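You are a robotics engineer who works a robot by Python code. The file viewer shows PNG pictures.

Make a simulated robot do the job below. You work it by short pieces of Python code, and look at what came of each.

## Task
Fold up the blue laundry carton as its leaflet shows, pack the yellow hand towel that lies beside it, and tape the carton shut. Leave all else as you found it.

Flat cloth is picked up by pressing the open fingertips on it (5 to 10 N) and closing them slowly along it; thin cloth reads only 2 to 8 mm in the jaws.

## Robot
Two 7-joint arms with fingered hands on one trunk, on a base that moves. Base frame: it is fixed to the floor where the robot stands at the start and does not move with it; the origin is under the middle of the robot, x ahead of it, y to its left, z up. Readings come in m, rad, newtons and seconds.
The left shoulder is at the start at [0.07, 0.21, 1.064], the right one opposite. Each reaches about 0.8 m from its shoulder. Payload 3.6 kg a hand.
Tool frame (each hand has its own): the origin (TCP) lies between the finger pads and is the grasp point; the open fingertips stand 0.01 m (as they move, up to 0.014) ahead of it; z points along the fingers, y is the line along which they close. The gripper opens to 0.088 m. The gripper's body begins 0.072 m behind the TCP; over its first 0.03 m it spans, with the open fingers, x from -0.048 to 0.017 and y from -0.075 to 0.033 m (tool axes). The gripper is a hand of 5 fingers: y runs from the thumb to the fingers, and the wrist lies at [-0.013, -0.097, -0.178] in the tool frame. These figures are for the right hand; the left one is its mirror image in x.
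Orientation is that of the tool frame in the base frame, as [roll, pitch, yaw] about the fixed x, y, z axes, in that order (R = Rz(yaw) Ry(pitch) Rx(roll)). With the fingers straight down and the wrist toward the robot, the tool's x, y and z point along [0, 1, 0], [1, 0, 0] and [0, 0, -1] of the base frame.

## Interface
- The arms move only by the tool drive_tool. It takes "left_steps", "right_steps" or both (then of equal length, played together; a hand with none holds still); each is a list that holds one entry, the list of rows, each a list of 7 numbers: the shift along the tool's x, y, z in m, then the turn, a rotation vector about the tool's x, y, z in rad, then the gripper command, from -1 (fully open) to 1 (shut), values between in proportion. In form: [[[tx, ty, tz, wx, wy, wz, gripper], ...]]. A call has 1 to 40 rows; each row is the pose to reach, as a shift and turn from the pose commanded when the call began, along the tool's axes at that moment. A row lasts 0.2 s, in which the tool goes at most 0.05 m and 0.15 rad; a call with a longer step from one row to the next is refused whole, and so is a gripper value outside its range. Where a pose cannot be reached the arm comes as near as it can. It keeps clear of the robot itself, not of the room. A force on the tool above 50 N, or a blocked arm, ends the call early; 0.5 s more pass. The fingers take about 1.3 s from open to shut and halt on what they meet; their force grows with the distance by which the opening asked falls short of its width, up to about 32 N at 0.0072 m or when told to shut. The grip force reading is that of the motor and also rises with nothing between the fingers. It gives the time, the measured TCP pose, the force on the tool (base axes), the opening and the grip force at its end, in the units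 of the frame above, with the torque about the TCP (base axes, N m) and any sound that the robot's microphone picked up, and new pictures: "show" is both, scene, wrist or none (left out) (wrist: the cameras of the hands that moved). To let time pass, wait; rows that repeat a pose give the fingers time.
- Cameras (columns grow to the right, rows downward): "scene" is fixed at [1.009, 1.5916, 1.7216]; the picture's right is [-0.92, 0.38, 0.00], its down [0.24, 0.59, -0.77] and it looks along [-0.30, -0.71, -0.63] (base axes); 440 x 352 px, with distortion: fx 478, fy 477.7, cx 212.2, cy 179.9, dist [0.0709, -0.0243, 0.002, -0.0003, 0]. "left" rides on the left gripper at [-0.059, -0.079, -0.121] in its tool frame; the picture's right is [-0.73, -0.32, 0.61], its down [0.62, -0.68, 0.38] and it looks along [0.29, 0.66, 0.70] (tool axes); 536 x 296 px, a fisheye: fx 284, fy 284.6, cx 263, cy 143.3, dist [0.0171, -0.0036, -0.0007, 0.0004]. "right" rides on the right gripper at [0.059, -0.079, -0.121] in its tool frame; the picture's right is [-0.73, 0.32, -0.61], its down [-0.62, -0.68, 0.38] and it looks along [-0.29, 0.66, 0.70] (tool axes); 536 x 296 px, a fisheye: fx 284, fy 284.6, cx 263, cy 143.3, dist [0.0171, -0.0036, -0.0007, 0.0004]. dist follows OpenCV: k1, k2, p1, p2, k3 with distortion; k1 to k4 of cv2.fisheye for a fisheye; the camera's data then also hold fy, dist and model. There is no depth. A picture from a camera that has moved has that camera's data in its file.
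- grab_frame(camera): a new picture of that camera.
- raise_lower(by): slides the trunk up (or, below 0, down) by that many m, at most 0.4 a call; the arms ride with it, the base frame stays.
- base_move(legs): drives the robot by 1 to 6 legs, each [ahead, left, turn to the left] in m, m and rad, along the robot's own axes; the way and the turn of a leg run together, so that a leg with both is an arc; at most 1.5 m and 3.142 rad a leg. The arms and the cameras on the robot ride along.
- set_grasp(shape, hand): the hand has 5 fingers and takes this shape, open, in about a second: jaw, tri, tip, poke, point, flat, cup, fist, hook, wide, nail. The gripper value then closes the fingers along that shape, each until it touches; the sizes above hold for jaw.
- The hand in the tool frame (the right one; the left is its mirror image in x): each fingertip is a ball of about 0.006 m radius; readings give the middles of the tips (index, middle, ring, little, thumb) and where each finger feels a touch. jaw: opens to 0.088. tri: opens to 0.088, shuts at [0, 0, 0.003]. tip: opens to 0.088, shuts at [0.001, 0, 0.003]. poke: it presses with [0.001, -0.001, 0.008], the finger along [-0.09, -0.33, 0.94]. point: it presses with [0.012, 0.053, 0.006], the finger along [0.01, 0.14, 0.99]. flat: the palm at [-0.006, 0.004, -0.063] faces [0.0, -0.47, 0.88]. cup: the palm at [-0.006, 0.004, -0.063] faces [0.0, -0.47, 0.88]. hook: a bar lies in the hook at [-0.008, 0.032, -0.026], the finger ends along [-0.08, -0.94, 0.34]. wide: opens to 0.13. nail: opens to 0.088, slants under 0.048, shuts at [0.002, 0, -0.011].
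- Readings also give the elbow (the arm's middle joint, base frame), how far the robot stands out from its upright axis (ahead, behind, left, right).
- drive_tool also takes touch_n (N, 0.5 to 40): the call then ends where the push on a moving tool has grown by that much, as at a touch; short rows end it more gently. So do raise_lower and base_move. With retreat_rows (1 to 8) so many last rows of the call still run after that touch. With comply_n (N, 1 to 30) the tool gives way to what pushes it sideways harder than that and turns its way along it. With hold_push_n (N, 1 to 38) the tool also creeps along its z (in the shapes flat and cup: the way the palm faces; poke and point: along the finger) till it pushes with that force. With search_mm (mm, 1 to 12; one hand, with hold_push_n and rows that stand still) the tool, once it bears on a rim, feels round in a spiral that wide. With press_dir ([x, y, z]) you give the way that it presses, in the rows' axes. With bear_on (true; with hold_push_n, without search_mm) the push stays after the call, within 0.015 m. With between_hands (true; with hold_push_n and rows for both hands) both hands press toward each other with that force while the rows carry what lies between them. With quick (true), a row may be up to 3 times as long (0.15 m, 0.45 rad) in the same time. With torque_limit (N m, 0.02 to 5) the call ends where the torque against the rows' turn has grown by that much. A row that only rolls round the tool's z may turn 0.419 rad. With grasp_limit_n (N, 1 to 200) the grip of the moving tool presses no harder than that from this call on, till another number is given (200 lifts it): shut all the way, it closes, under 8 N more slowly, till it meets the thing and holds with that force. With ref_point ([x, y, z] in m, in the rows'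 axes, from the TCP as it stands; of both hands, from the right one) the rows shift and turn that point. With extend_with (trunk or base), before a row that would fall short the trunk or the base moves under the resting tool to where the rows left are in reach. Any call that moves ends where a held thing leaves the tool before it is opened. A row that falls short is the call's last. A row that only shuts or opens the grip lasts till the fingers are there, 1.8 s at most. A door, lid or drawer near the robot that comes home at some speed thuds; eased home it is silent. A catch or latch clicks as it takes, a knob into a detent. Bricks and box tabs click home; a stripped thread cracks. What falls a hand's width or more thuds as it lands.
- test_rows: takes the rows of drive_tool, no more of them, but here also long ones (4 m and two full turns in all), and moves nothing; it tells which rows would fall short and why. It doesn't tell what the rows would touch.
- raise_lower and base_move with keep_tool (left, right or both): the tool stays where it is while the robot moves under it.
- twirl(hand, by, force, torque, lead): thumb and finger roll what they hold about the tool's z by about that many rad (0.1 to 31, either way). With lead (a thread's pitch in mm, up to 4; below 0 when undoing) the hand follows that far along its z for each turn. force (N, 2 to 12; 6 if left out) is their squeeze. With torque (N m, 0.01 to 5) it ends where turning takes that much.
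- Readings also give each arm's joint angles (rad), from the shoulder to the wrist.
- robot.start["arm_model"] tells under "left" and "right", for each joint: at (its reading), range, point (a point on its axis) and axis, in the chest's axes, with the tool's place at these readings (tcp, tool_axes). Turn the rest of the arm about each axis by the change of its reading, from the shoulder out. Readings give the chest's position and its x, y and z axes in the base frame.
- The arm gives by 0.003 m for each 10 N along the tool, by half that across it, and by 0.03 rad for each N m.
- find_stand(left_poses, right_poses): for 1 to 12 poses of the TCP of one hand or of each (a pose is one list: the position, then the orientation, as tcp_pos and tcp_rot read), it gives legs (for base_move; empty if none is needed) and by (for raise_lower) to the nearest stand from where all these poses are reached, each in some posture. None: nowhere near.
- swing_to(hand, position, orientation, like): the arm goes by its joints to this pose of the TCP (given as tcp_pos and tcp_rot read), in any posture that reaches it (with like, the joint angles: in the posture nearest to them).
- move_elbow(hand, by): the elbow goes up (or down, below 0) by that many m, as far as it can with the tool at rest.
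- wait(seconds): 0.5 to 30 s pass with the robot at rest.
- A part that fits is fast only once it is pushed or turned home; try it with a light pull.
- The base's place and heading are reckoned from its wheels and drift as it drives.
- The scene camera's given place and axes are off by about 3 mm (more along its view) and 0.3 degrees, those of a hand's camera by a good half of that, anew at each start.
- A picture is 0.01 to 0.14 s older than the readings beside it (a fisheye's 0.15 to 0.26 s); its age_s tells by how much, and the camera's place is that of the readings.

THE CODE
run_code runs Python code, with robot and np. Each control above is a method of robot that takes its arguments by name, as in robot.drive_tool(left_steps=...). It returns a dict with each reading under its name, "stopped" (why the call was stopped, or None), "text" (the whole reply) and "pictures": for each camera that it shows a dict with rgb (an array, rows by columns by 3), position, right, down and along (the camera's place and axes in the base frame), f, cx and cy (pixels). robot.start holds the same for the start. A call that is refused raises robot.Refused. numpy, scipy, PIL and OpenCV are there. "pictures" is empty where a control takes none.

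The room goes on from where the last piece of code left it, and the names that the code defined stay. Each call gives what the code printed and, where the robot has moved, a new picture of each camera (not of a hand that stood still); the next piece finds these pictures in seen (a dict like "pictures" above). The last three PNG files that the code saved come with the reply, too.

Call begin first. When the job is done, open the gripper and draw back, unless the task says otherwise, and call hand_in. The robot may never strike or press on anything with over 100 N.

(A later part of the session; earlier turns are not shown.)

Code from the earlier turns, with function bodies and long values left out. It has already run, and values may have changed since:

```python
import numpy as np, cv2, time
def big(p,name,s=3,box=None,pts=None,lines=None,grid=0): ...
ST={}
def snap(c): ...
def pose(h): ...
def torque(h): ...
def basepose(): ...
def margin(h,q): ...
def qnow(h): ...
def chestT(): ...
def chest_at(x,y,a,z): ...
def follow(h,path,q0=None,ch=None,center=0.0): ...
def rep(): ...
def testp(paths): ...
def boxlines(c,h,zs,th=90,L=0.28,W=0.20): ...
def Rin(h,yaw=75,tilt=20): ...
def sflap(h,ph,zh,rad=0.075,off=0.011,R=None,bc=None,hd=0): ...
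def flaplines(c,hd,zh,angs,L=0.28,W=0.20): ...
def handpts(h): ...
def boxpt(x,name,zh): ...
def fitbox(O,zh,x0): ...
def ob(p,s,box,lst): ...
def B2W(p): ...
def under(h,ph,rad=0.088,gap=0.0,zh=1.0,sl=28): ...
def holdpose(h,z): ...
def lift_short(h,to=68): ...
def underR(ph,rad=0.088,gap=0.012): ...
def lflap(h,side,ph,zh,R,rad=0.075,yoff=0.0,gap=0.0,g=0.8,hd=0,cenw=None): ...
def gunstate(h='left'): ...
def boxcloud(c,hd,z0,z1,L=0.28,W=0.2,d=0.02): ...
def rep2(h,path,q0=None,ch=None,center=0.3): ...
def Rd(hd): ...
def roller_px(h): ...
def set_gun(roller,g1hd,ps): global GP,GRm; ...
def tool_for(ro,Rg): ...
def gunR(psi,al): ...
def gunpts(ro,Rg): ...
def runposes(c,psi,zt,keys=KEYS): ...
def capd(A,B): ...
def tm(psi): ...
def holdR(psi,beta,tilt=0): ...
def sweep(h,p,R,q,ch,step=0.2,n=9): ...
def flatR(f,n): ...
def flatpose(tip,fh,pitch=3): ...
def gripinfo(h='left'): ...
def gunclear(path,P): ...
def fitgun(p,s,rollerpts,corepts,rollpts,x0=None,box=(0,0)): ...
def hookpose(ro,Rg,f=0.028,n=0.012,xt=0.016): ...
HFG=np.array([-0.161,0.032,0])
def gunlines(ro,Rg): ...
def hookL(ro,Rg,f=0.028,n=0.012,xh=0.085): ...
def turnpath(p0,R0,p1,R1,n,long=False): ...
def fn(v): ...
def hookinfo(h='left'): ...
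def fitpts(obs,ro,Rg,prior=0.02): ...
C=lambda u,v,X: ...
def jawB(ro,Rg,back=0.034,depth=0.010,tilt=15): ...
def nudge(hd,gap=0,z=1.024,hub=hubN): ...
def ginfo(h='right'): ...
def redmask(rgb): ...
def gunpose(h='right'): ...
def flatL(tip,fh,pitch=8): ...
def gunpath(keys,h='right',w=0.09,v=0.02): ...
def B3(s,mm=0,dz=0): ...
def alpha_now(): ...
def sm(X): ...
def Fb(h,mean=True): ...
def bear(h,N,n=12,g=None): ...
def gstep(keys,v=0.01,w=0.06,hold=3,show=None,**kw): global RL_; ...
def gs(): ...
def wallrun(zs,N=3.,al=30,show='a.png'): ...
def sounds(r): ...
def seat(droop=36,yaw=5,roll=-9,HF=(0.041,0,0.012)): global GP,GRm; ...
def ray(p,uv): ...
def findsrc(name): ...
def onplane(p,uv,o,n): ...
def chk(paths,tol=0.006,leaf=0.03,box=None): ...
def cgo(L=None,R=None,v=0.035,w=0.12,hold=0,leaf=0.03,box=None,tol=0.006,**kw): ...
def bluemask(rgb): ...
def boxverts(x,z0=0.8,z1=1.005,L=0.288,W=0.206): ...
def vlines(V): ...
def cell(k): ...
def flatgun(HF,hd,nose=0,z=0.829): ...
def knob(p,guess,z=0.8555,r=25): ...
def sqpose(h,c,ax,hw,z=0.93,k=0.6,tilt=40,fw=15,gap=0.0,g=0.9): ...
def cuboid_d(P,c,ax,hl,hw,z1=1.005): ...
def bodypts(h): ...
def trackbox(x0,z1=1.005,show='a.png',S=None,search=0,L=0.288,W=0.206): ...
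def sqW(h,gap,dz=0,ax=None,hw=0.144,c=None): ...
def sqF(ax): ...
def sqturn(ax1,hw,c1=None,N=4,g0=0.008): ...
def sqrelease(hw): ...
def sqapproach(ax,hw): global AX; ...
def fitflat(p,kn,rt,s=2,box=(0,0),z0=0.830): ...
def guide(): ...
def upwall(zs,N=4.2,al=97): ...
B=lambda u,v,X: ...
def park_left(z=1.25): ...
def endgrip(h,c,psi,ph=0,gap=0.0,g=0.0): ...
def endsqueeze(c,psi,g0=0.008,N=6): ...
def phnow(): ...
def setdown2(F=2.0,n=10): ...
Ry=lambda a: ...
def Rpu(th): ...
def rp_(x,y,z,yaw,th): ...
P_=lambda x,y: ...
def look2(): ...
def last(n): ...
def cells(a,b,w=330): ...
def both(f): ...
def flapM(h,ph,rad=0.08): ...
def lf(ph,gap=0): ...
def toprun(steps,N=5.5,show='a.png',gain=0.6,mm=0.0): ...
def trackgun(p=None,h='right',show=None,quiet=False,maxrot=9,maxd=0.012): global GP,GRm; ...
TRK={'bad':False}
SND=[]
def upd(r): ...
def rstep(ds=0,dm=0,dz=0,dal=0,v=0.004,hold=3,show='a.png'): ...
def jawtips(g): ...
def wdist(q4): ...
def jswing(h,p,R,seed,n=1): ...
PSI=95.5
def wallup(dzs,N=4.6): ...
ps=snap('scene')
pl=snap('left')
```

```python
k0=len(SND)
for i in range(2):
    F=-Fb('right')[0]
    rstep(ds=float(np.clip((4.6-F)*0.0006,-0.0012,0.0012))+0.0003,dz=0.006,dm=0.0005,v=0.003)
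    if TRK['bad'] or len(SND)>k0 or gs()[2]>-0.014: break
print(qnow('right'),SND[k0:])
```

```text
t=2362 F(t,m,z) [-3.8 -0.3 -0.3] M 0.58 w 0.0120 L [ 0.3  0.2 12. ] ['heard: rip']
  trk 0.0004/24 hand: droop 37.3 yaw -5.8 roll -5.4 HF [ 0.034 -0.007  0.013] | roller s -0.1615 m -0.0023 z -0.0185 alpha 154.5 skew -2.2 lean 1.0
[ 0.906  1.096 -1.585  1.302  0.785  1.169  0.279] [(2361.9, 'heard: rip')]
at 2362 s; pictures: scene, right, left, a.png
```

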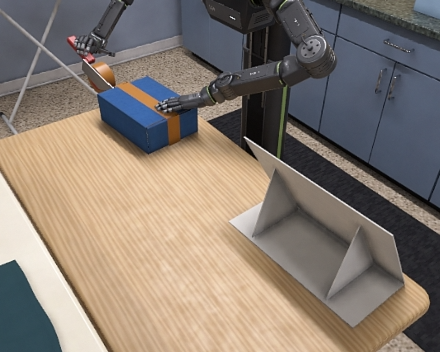

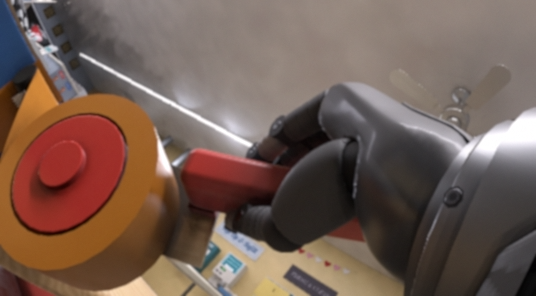

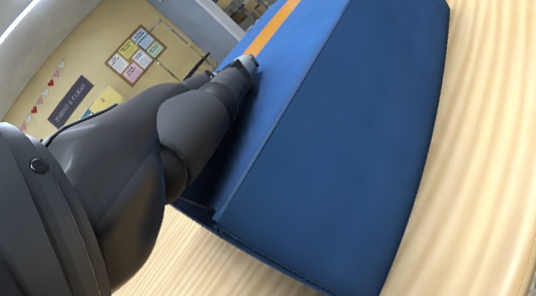

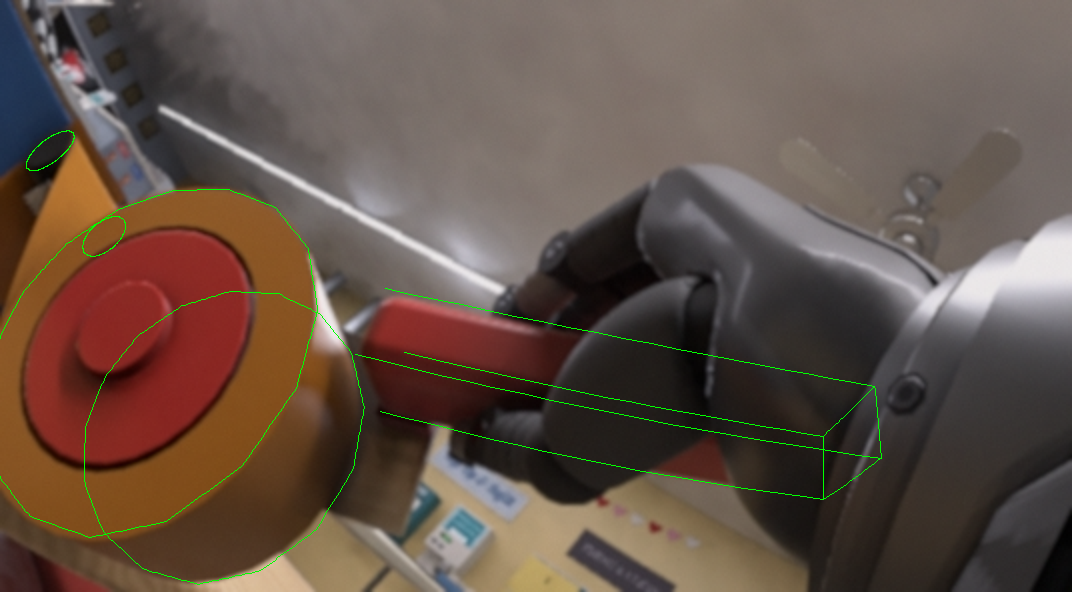

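```python
rstep(ds=-0.010,dz=-0.004,v=0.003)
rstep(ds=-0.008,dz=-0.002,v=0.003)
print(qnow('right'))
cells(363,374)
```

```text
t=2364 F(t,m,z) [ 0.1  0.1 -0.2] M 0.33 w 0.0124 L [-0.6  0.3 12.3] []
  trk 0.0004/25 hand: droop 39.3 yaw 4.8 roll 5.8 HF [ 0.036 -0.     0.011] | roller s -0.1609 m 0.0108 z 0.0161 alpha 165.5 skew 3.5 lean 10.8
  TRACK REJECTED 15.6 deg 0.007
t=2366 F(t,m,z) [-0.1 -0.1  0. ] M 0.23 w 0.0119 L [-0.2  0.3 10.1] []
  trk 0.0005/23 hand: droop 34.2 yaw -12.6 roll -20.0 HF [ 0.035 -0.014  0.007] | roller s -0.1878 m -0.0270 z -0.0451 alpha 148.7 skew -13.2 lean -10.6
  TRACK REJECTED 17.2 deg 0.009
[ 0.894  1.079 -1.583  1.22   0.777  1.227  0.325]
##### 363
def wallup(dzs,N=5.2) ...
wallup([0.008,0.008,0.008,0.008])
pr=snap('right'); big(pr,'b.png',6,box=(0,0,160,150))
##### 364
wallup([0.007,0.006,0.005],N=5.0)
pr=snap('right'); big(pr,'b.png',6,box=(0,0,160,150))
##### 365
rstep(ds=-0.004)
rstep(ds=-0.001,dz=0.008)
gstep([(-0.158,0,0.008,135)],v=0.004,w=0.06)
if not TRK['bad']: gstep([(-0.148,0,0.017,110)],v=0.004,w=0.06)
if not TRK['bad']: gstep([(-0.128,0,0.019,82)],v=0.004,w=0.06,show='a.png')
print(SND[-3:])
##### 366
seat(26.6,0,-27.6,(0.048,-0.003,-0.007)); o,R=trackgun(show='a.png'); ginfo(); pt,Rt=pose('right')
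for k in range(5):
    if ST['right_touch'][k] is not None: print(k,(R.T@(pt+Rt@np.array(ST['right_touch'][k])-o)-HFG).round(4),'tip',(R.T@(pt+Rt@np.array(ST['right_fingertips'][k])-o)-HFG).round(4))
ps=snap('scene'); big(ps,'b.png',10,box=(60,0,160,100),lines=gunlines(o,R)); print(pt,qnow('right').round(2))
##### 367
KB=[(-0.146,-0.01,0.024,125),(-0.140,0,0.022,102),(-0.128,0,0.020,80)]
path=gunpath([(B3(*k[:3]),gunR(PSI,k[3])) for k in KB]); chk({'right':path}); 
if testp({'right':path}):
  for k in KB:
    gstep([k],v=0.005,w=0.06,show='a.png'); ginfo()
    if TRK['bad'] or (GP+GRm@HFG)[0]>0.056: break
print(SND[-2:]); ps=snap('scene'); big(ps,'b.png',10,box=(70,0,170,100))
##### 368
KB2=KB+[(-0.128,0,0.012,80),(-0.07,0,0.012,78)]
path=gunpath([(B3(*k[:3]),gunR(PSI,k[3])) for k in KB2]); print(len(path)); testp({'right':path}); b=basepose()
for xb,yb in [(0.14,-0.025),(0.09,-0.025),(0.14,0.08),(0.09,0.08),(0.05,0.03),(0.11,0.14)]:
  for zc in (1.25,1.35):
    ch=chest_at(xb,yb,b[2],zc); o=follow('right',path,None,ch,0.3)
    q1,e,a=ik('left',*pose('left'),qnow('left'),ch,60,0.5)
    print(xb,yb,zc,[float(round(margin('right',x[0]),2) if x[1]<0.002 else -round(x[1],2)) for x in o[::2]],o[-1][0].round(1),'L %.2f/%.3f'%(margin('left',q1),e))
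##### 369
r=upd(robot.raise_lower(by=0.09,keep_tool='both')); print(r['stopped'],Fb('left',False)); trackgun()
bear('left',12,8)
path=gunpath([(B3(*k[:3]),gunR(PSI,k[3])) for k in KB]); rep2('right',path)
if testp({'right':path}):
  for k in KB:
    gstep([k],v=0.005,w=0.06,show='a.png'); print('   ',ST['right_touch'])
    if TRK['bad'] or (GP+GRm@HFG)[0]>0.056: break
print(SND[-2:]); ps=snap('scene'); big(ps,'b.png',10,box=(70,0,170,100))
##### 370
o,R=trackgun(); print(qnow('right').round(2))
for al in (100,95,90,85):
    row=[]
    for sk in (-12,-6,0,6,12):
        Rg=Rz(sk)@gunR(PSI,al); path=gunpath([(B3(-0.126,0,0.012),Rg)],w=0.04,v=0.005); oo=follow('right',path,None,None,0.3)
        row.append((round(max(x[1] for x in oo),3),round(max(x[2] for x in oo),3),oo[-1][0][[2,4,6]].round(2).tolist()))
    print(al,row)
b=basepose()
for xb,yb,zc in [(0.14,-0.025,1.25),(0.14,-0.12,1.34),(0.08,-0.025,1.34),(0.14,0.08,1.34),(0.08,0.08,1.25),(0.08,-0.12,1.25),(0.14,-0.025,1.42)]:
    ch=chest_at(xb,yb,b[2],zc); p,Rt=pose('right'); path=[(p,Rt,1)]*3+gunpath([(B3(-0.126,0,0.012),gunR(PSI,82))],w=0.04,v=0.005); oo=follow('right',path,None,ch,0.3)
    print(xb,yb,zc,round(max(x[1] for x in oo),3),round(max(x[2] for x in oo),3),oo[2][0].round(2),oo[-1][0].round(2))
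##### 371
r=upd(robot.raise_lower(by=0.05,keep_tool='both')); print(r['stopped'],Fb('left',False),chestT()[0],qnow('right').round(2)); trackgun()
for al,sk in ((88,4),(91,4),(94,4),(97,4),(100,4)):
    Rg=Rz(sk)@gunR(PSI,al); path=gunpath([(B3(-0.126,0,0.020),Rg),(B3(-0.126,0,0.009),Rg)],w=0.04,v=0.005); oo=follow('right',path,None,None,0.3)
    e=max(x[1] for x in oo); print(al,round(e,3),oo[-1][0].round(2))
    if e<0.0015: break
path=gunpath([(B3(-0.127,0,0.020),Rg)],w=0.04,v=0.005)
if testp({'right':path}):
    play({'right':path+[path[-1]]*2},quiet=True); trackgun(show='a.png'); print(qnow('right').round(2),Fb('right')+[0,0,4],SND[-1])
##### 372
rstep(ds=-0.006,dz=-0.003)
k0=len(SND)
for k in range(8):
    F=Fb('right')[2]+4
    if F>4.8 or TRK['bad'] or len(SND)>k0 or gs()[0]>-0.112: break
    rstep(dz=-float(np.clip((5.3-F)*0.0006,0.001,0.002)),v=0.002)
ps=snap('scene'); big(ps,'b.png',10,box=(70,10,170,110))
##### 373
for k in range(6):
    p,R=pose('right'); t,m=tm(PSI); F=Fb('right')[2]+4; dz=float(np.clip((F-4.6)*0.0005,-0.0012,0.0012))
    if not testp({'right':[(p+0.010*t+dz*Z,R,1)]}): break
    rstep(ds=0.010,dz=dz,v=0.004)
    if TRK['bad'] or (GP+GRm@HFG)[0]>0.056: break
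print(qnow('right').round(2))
at 2366 s; pictures: scene, right, left, a.png
```

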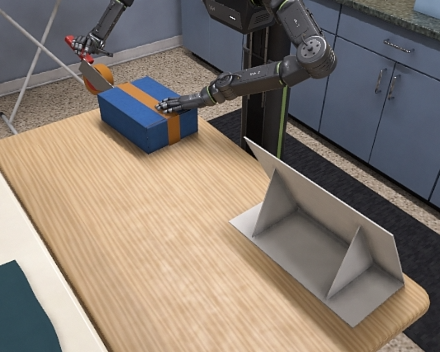

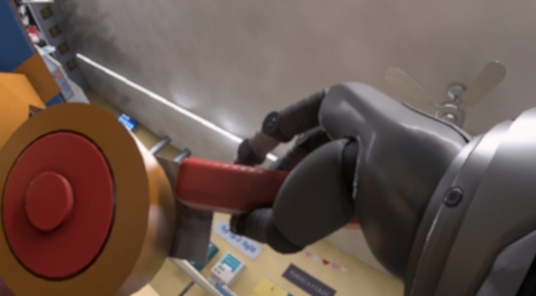

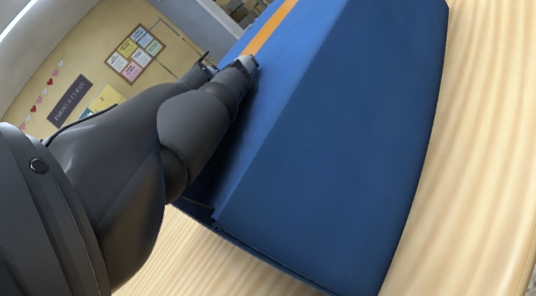

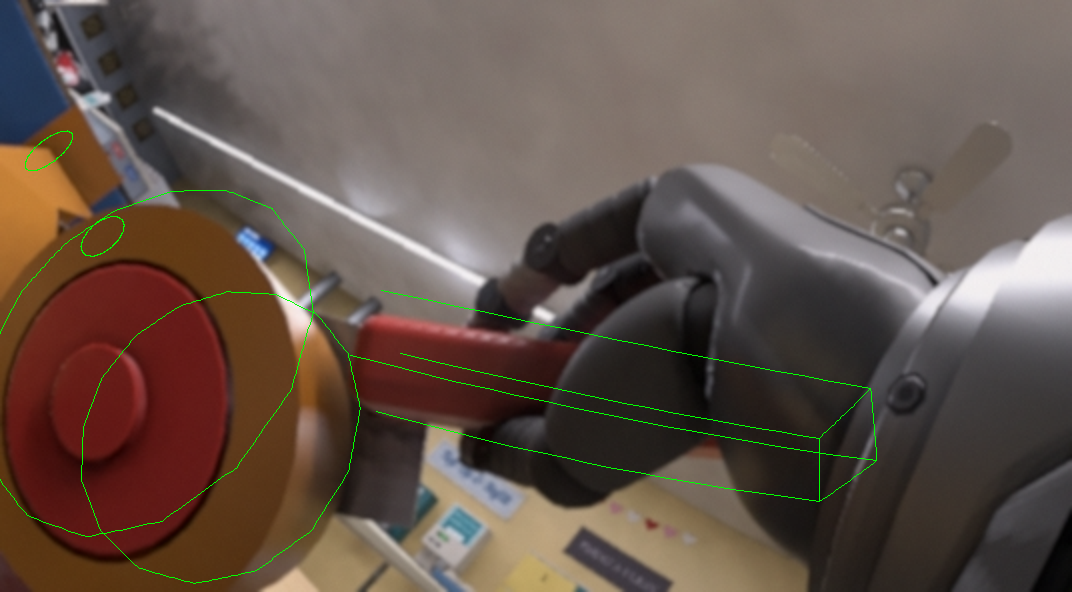

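```python
seat(34.2,-12.6,-20.0,(0.035,-0.014,0.007)); o,R=trackgun(show='a.png'); o,R=trackgun(show='a.png'); ginfo(); pt,Rt=pose('right')
def contacts():
    o,R=gunpose(); pt,Rt=pose('right')
    for k in range(5):
        tp=(R.T@(pt+Rt@np.array(ST['right_fingertips'][k])-o)-HFG).round(4)
        if ST['right_touch'][k] is not None: print(k,(R.T@(pt+Rt@np.array(ST['right_touch'][k])-o)-HFG).round(4),'tip',tp)
        else: print(k,'no touch','tip',tp)
contacts()
ps=snap('scene'); big(ps,'b.png',10,box=(50,10,150,110),lines=gunlines(o,R)); print(pt,qnow('right').round(2),SND[-2:],HFG)
```

```text
trk 0.0005/23 hand: droop 34.2 yaw -12.6 roll -19.9 HF [ 0.035 -0.014  0.008] | roller s -0.1877 m -0.0267 z -0.0453 alpha 148.7 skew -13.2 lean -10.6
  trk 0.0005/22 hand: droop 34.3 yaw -12.6 roll -20.1 HF [ 0.035 -0.014  0.008] | roller s -0.1877 m -0.0268 z -0.0453 alpha 148.7 skew -13.2 lean -10.7
 w 0.0119 gf 32.4 F [ 0.4  0.5 -4. ] M [-0.22 -0.07  0.  ] 
  touch [[0.0081, 0.0076, 0.0034], [-0.0079, 0.0104, -0.0024], [-0.0229, 0.0152, -0.0132], [-0.0417, 0.0122, -0.0651], [-0.0007, -0.0139, 0.002]] 
  tips [[0.009, 0.0092, 0.0031], [-0.0092, 0.0094, 0.0018], [-0.0218, 0.007, -0.0026], [-0.0356, 0.0309, -0.0098], [-0.0009, -0.0169, 0.0023]]
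0 [-0.029  -0.0108 -0.0168] tip [-0.0287 -0.0126 -0.0167]
1 [-0.0457 -0.0085 -0.0204] tip [-0.0442 -0.0064 -0.0241]
2 [-0.0647 -0.0093 -0.0202] tip [-0.0562 -0.0003 -0.0256]
3 [-0.1078 -0.0087  0.0145] tip [-0.0765 -0.0183 -0.0343]
4 [-0.0321  0.0118 -0.0123] tip [-0.0315  0.0147 -0.0117]
[ 0.7102 -0.3318  0.9388] [ 0.89  1.08 -1.58  1.22  0.78  1.23  0.32] [(2356.4, 'heard: rip'), (2361.9, 'heard: rip')] [-0.161  0.032  0.   ]
at 2366 s; pictures: a.png, b.png
```

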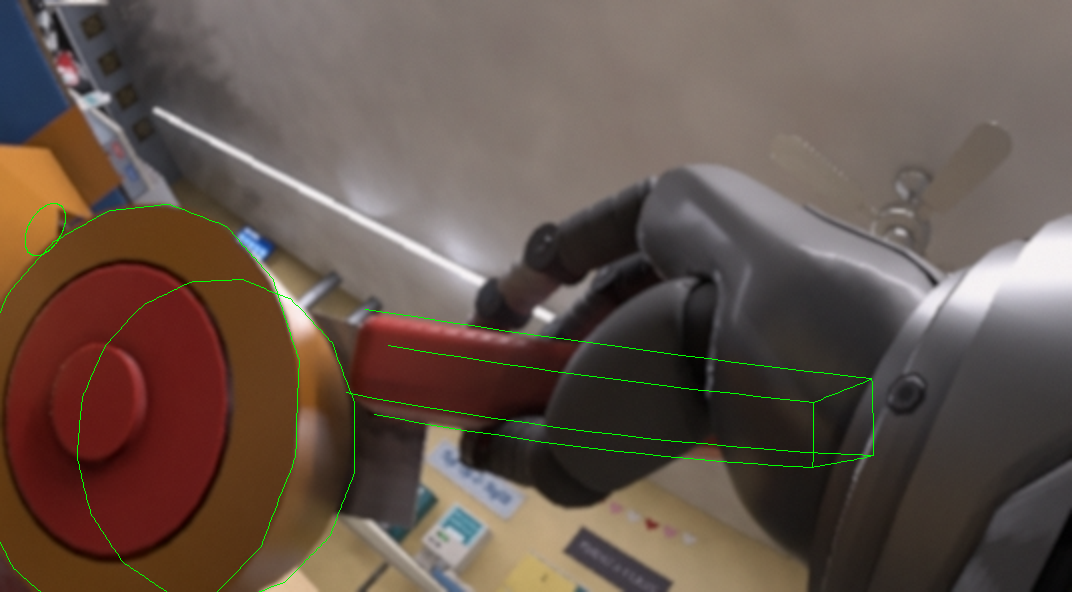

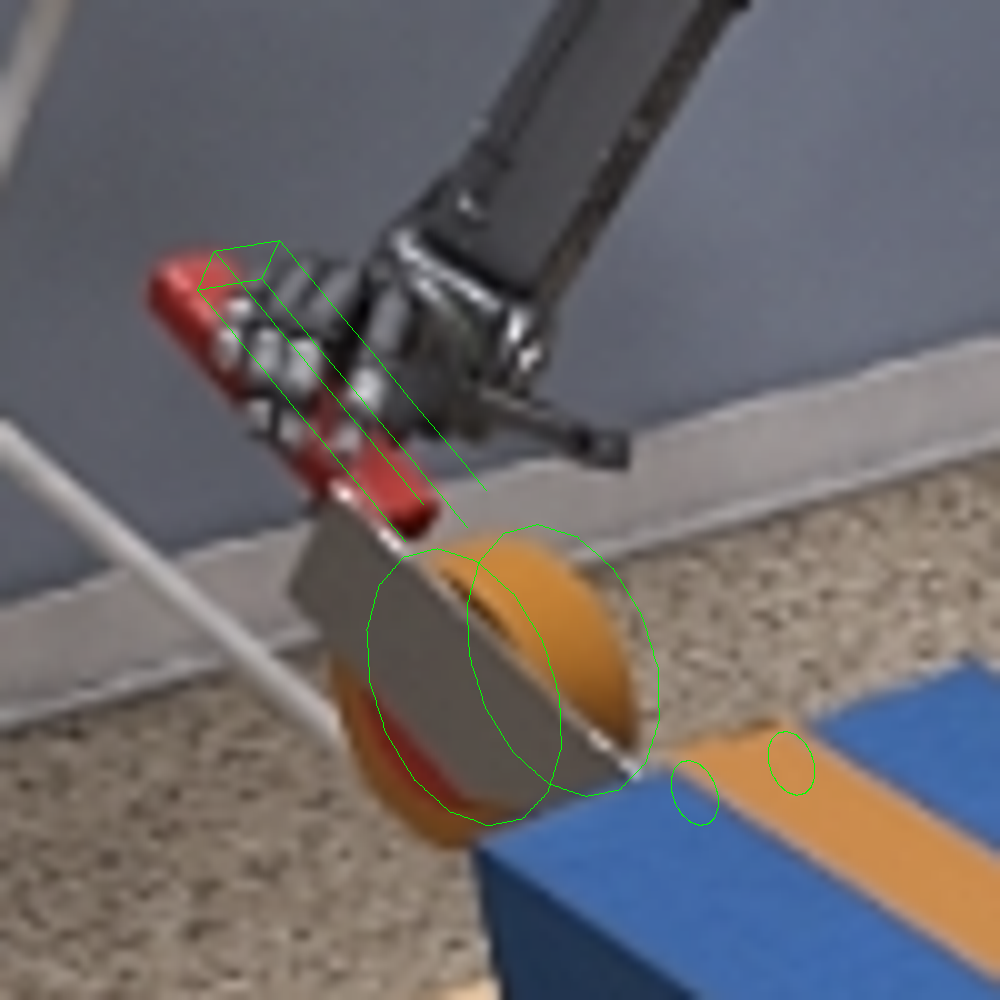

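```python
KB=[(-0.180,-0.012,-0.020,146),(-0.170,-0.004,0.010,133),(-0.150,0,0.022,110),(-0.128,0,0.020,86),(-0.128,0,0.010,86),(-0.085,0,0.010,84)]
b=basepose(); print(b,chestT()[0])
for al_end in (80,88,96):
  K=KB[:3]+[(k[0],k[1],k[2],al_end) for k in KB[3:]]
  path=gunpath([(B3(*k[:3]),gunR(PSI,k[3])) for k in K],w=0.06,v=0.008)
  for zc in (1.20,1.28,1.35):
    ch=chest_at(b[0],b[1],b[2],zc); p,Rt=pose('right'); oo=follow('right',[(p,Rt,1)]*3+path,None,ch,0.3)
    print(al_end,zc,'err %.3f %.3f'%(max(x[1] for x in oo),max(x[2] for x in oo)),'minmargin %.2f'%min(margin('right',x[0]) for x in oo),oo[2][0].round(2),oo[-8][0].round(2),oo[-1][0].round(2))
```

```text
[ 0.1417 -0.0294 -0.003 ] [ 0.1878 -0.0272  1.205 ]
80 1.2 err 0.000 0.000 minmargin 0.26 [ 0.45  0.9  -0.74  1.11  0.19  1.11  0.66] [ 1.54  0.79 -1.49  2.23  0.52 -1.03  0.06] [ 1.62  0.65 -1.59  2.19  0.47 -1.09  0.2 ]
80 1.28 err 0.001 0.002 minmargin 0.03 [ 0.51  0.65 -0.69  0.63  0.    1.38  0.66] [ 1.12  0.77 -1.3   2.2   0.27 -1.01 -0.06] [ 1.17  0.63 -1.39  2.16  0.21 -1.1   0.02]
80 1.35 err 0.026 0.083 minmargin 0.03 [ 0.49  0.57 -0.71  0.52  0.    1.38  0.57] [ 0.72  0.69 -1.08  2.12  0.1  -0.92 -0.24] [ 0.67  0.53 -1.06  2.07  0.03 -1.   -0.3 ]
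88 1.2 err 0.000 0.000 minmargin 0.26 [ 0.45  0.9  -0.74  1.11  0.19  1.11  0.66] [ 1.33  0.91 -1.28  2.25  0.52 -0.91  0.02] [ 1.41  0.78 -1.4   2.23  0.43 -0.99  0.15]
88 1.28 err 0.001 0.002 minmargin 0.03 [ 0.51  0.65 -0.69  0.63  0.    1.38  0.66] [ 0.93  0.86 -1.11  2.21  0.3  -0.86 -0.08] [ 0.96  0.73 -1.18  2.19  0.21 -0.96 -0.02]
88 1.35 err 0.026 0.083 minmargin 0.03 [ 0.49  0.57 -0.71  0.52  0.    1.38  0.57] [ 0.66  0.8  -1.01  2.12  0.13 -0.74 -0.14] [ 0.6   0.63 -0.98  2.09  0.07 -0.83 -0.22]
96 1.2 err 0.000 0.000 minmargin 0.26 [ 0.45  0.9  -0.74  1.11  0.19  1.11  0.66] [ 1.11  1.   -1.07  2.24  0.55 -0.77 -0.01] [ 1.17  0.88 -1.17  2.25  0.43 -0.87  0.1 ]
96 1.28 err 0.001 0.002 minmargin 0.03 [ 0.51  0.65 -0.69  0.63  0.    1.38  0.66] [ 0.81  0.96 -1.01  2.2   0.31 -0.66 -0.  ] [ 0.78  0.8  -1.    2.19  0.23 -0.79 -0.03]
96 1.35 err 0.026 0.083 minmargin 0.03 [ 0.49  0.57 -0.71  0.52  0.    1.38  0.57] [ 0.61  0.9  -0.99  2.09  0.1  -0.54  0.03] [ 0.54  0.74 -0.92  2.09  0.08 -0.64 -0.09]
at 2366 s; pictures: none, as the robot has not moved
```

```python
k0=len(SND)
for k in [(-0.182,-0.016,-0.028,147),(-0.176,-0.006,-0.008,142),(-0.168,0,0.012,132)]:
    gstep([k],v=0.005,w=0.05,show='a.png')
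    if TRK['bad'] or len(SND)>k0: break
contacts(); print(qnow('right').round(2),SND[k0:])
ps=snap('scene'); big(ps,'b.png',8,box=(50,0,170,120))
```

```text
t=2369 F(t,m,z) [ 0.4  0.  -0.1] M 0.27 w 0.0119 L [-0.1 -0.3 12.1] []
  trk 0.0003/27 hand: droop 34.5 yaw -8.0 roll -14.3 HF [ 0.037 -0.009  0.009] | roller s -0.1759 m -0.0055 z -0.0123 alpha 151.1 skew 4.6 lean 4.6
t=2372 F(t,m,z) [-0.1  0.1  0.1] M 0.22 w 0.0118 L [-0.3  0.9 12.9] []
  trk 0.0005/26 hand: droop 34.1 yaw -7.2 roll -13.1 HF [ 0.039 -0.007  0.007] | roller s -0.1726 m -0.0043 z -0.0048 alpha 142.9 skew 0.6 lean 0.7
t=2375 F(t,m,z) [0.  0.  0.2] M 0.19 w 0.0120 L [-0.5  0.7 12.9] []
  trk 0.0004/27 hand: droop 34.2 yaw -7.1 roll -13.9 HF [ 0.037 -0.007  0.007] | roller s -0.1677 m -0.0023 z 0.0134 alpha 132.0 skew -0.7 lean -0.3
0 [-0.0304 -0.0087 -0.0179] tip [-0.0307 -0.011  -0.0186]
1 [-0.0442 -0.009  -0.0204] tip [-0.0422 -0.0065 -0.024 ]
2 [-0.0629 -0.0099 -0.0202] tip [-0.0542 -0.0001 -0.029 ]
3 [-0.1057 -0.011   0.0104] tip [-0.074  -0.0252 -0.0332]
4 [-0.032   0.0128 -0.0121] tip [-0.0311  0.0164 -0.0121]
[ 1.06  1.4  -1.42  1.91  0.8   0.42  0.06] []
at 2375 s; pictures: scene, right, left, a.png, b.png
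```

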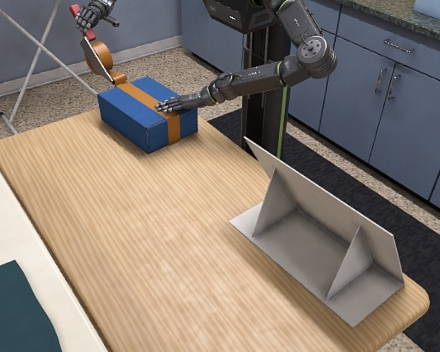

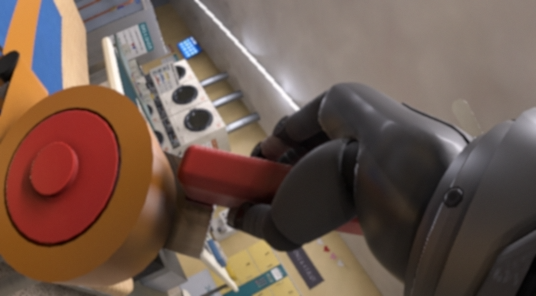

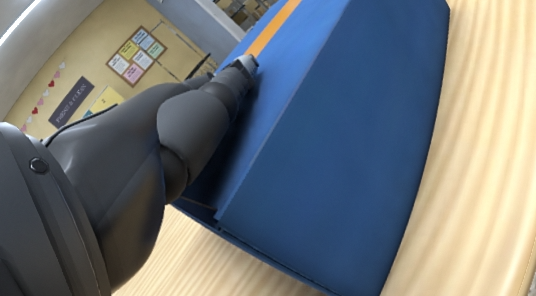

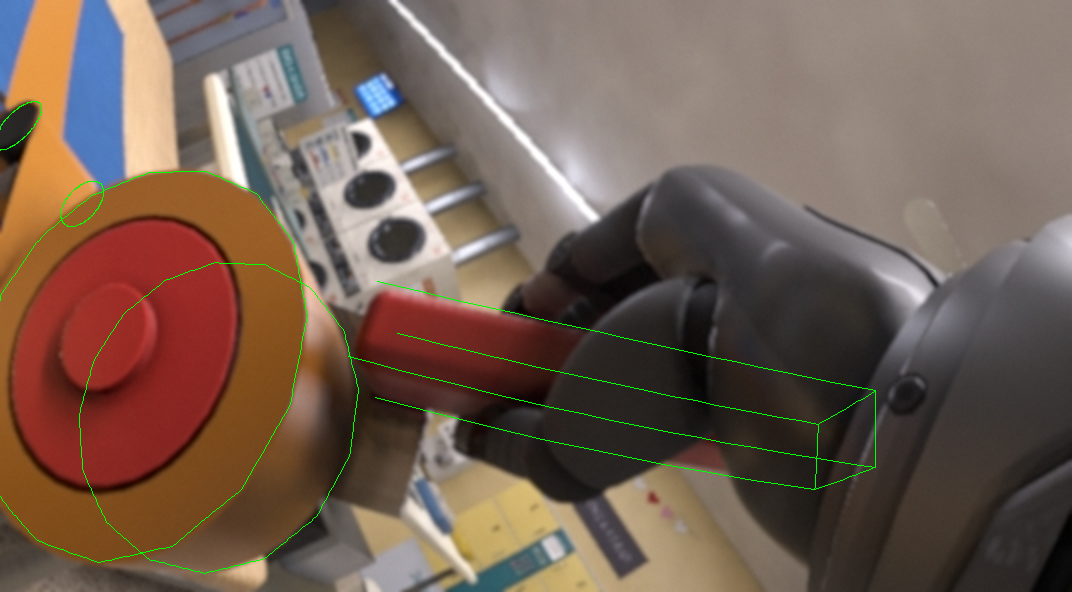

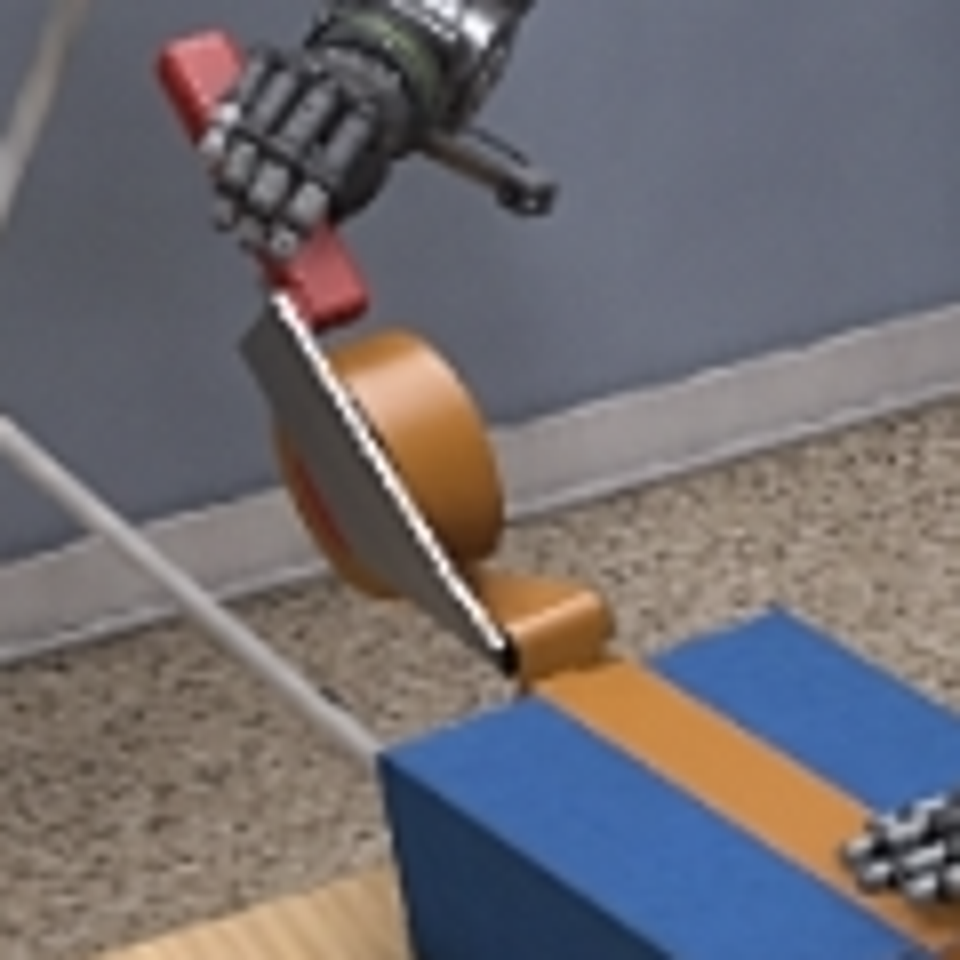

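```python
k0=len(SND)
KB=[(-0.154,0,0.022,114),(-0.143,0,0.022,98),(-0.136,0,0.020,84)]
path=gunpath([(B3(*k[:3]),gunR(PSI,k[3])) for k in KB],w=0.05,v=0.006); rep2('right',path)
if testp({'right':path}):
  for k in KB:
    gstep([k],v=0.005,w=0.05,show='a.png')
    if TRK['bad'] or len(SND)>k0: break
contacts(); print(qnow('right').round(2),SND[k0:])
ps=snap('scene'); big(ps,'b.png',8,box=(50,0,170,120))
```

```text
right err 0.000 0.000 marg 0.23 leaf 0.640 box 0.217 qend [ 1.49  0.92 -1.36  2.28  0.72 -0.94 -0.17]
28 rows: every row is in reach
t=2380 F(t,m,z) [ 0.1 -0.2 -0.2] M 0.08 w 0.0118 L [ 0.1  0.5 12.6] []
  trk 0.0004/27 hand: droop 34.5 yaw -6.3 roll -13.8 HF [ 0.037 -0.007  0.008] | roller s -0.1526 m 0.0018 z 0.0223 alpha 114.7 skew -0.1 lean -0.2
t=2384 F(t,m,z) [-0.2 -0.2 -0.2] M -0.04 w 0.0121 L [-0.1 -0.7 11.7] []
  trk 0.0005/27 hand: droop 34.1 yaw -5.0 roll -13.3 HF [ 0.037 -0.005  0.008] | roller s -0.1382 m 0.0017 z 0.0229 alpha 99.2 skew 0.9 lean -0.2
t=2387 F(t,m,z) [-0.2  0.  -0.1] M -0.11 w 0.0120 L [-1.   0.2 13.3] []
  trk 0.0005/26 hand: droop 36.1 yaw 2.1 roll -12.2 HF [ 0.04  -0.001  0.008] | roller s -0.1126 m 0.0114 z 0.0214 alpha 90.7 skew 1.2 lean -3.8
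0 [-0.032  -0.0092 -0.0206] tip [-0.0317 -0.012  -0.0197]
1 [-0.044  -0.0094 -0.0224] tip [-0.0436 -0.0053 -0.0263]
2 no touch tip [-0.0559 -0.0004 -0.0303]
3 no touch tip [-0.0704 -0.027  -0.0377]
4 [-0.0349  0.0126 -0.0141] tip [-0.0341  0.0162 -0.0142]
[ 1.82  0.92 -1.71  2.28  0.71 -0.83 -0.01] []
at 2387 s; pictures: scene, right, a.png, b.png
```

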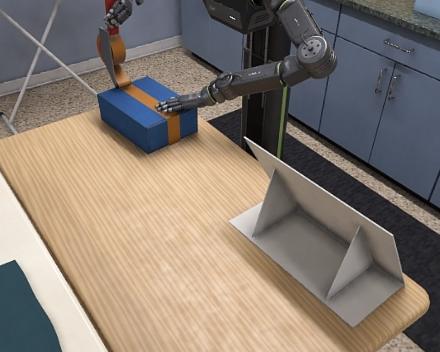

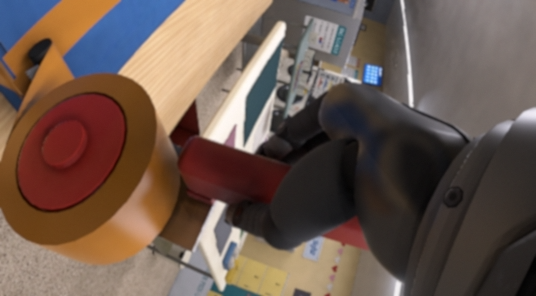

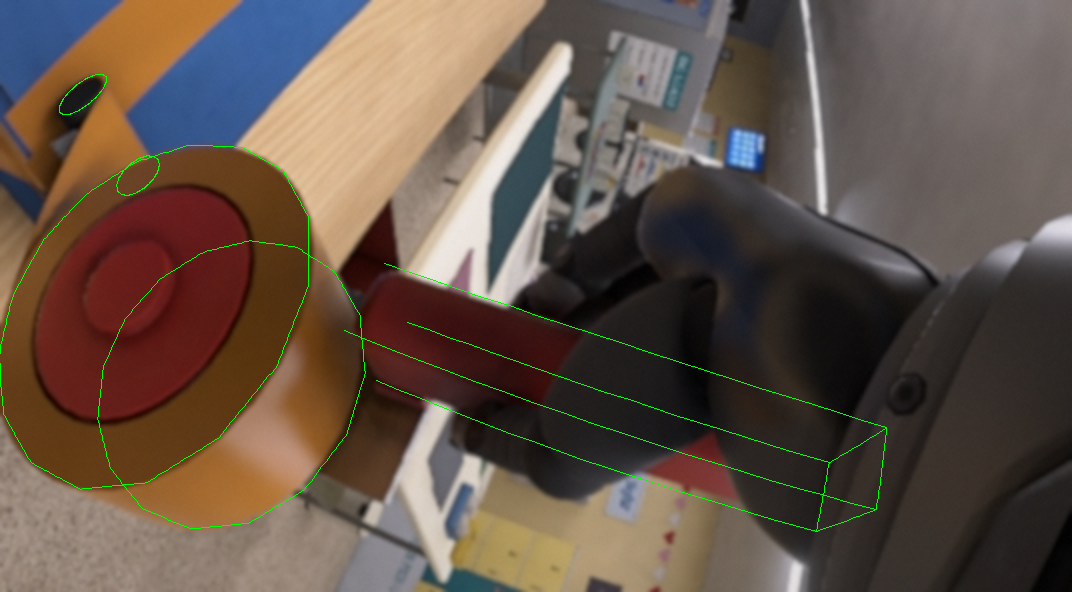

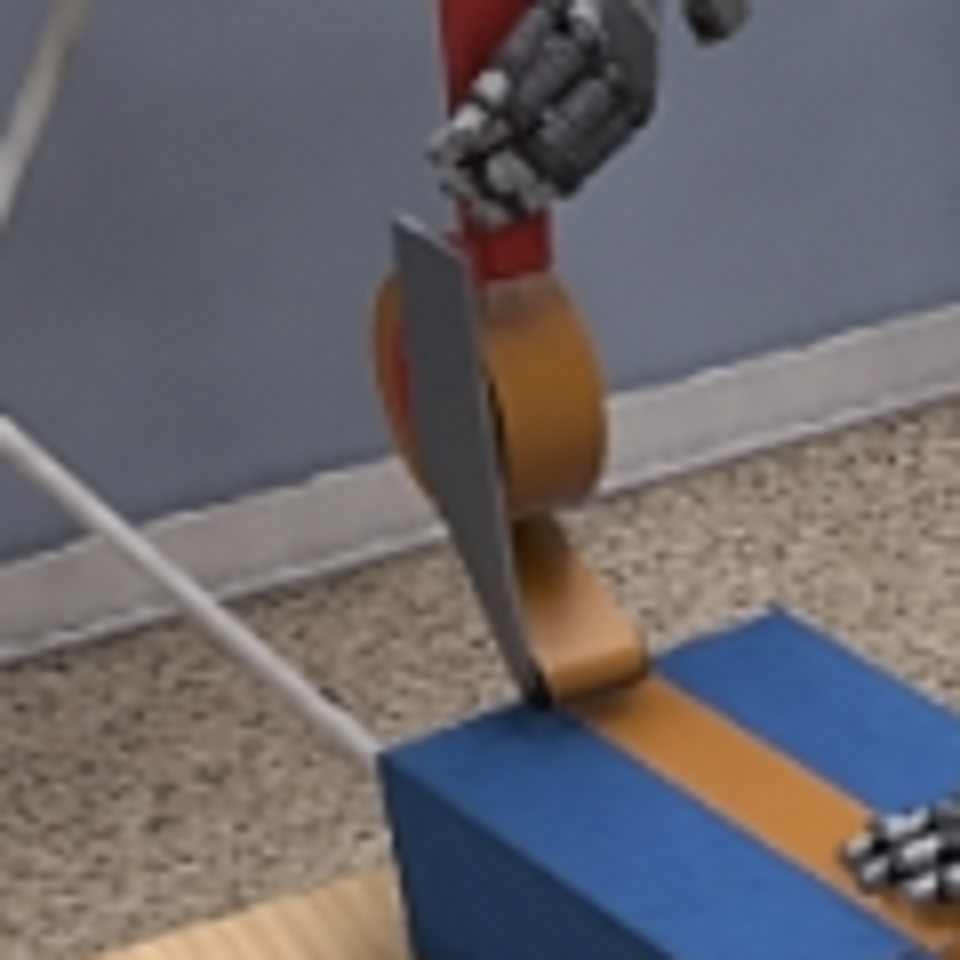

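```python
s0=gs(); rstep(ds=-0.134-s0[0],dm=-s0[1],dz=-0.003,v=0.004)
pr=snap('right'); o,R=gunpose()
t_,m_=tm(PSI)
L=[[B3(-0.15,-0.09,0),B3(-0.15,0.09,0)],[B3(-0.15,0.024,0),B3(0.0,0.024,0)],[B3(-0.15,-0.024,0),B3(0.0,-0.024,0)]]
L=[np.linspace(a,b,12) for a,b in L]
big(pr,'b.png',5,box=(0,0,200,160),lines=gunlines(o,R)+L); contacts()
```

```text
t=2390 F(t,m,z) [0.1 0.1 0.1] M -0.14 w 0.0122 L [-1.   1.1 13.4] []
  trk 0.0004/24 hand: droop 36.9 yaw -0.3 roll -14.5 HF [ 0.037 -0.005  0.01 ] | roller s -0.1456 m 0.0011 z 0.0188 alpha 88.0 skew -1.2 lean -3.7
Traceback (most recent call last):
  File "code416", line 6, in <module>
    big(pr,'b.png',5,box=(0,0,200,160),lines=gunlines(o,R)+L); contacts()
    ~~~^^^^^^^^^^^^^^^^^^^^^^^^^^^^^^^^^^^^^^^^^^^^^^^^^^^^^^
ValueError: too many values to unpack (expected 2)
at 2390 s; pictures: scene, right, left, a.png
```

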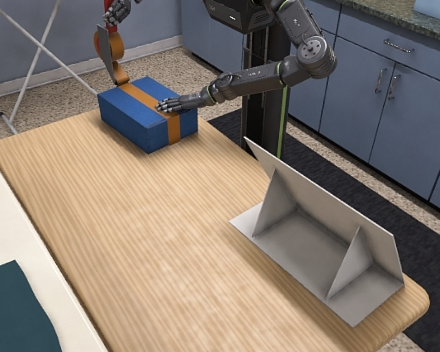

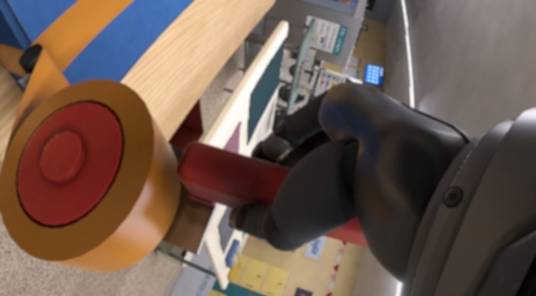

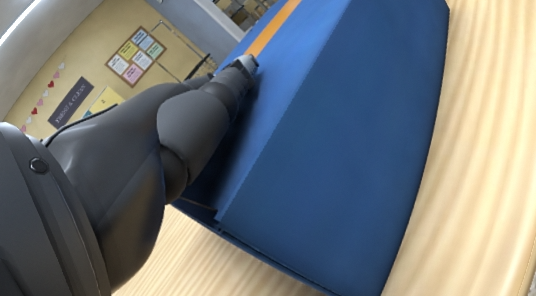

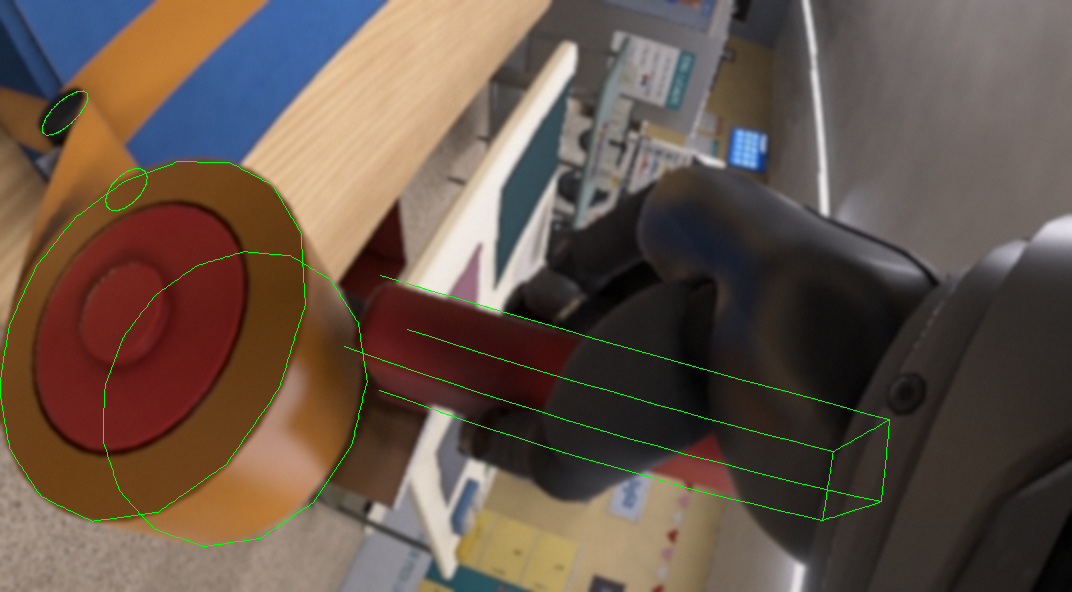

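```python
pr=snap('right'); o,R=trackgun(pr)
L=[(B3(-0.15,-0.09,0),B3(-0.15,0.09,0)),(B3(-0.15,0.024,0),B3(0.0,0.024,0)),(B3(-0.15,-0.024,0),B3(0.0,-0.024,0)),(B3(-0.15,0.024,0),B3(-0.15,0.024,-0.05)),(B3(-0.125,0.024,0),B3(-0.125,-0.024,0))]
big(pr,'b.png',6,box=(0,0,160,140),lines=gunlines(o,R)+L); contacts()
```

```text
trk 0.0003/24 hand: droop 36.8 yaw -0.3 roll -14.5 HF [ 0.037 -0.005  0.01 ] | roller s -0.1456 m 0.0008 z 0.0188 alpha 87.9 skew -1.1 lean -3.6
0 [-0.0295 -0.0105 -0.019 ] tip [-0.0296 -0.0141 -0.0182]
1 [-0.0436 -0.012  -0.0207] tip [-0.0428 -0.0075 -0.024 ]
2 [-0.0617 -0.0114 -0.02  ] tip [-0.0542 -0.0009 -0.0277]
3 no touch tip [-0.0698 -0.028  -0.0374]
4 [-0.0338  0.0101 -0.0127] tip [-0.0348  0.0136 -0.014 ]
at 2390 s; pictures: b.png
```

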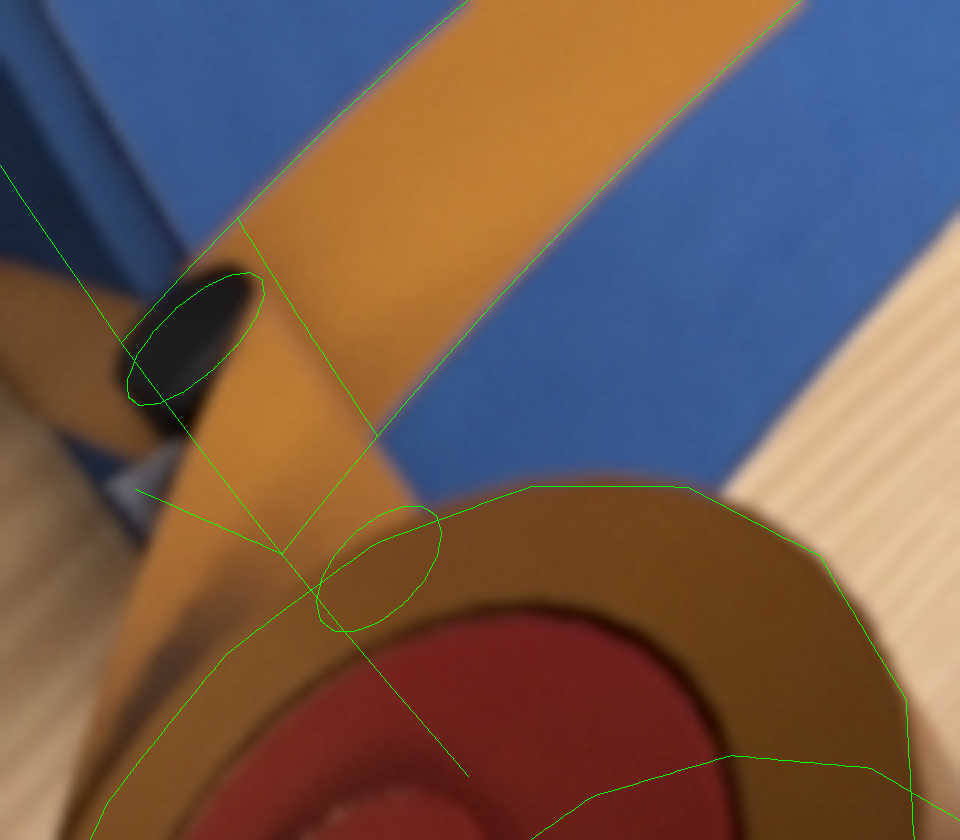

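```python
k0=len(SND)
s0=gs(); rstep(ds=-0.129-s0[0],dm=-s0[1],dz=-0.002,v=0.003)
for k in range(8):
    F=Fb('right')[2]+4
    if F>4.8 or TRK['bad'] or len(SND)>k0 or gs()[0]>-0.112: break
    rstep(dz=-float(np.clip((5.3-F)*0.0006,0.001,0.002)),v=0.002)
ps=snap('scene'); big(ps,'b.png',10,box=(70,10,170,110)); print(SND[k0:]); contacts()
```

```text
t=2392 F(t,m,z) [ 0.3 -0.2  0.3] M -0.08 w 0.0121 L [ 0.4  0.5 12.8] []
  trk 0.0003/25 hand: droop 36.6 yaw -0.2 roll -14.7 HF [ 0.036 -0.006  0.009] | roller s -0.1285 m -0.0019 z 0.0166 alpha 88.1 skew -1.4 lean -3.4
t=2393 F(t,m,z) [-0.3  0.1  3.4] M -0.10 w 0.0118 L [-0.2  0.8 12.7] ['heard: rip']
  trk 0.0004/25 hand: droop 36.7 yaw -0.1 roll -14.7 HF [ 0.036 -0.005  0.009] | roller s -0.1280 m -0.0010 z 0.0152 alpha 88.3 skew -1.3 lean -3.6
[(2393.2, 'heard: rip')]
0 [-0.0278 -0.0111 -0.0188] tip [-0.0286 -0.0136 -0.0185]
1 [-0.0425 -0.0105 -0.0209] tip [-0.0411 -0.0062 -0.0248]
2 [-0.0616 -0.0117 -0.021 ] tip [-0.0546 -0.001  -0.0289]
3 no touch tip [-0.0688 -0.0276 -0.0377]
4 [-0.0339  0.0113 -0.0134] tip [-0.0339  0.0141 -0.0142]
at 2393 s; pictures: scene, right, left, a.png, b.png
```

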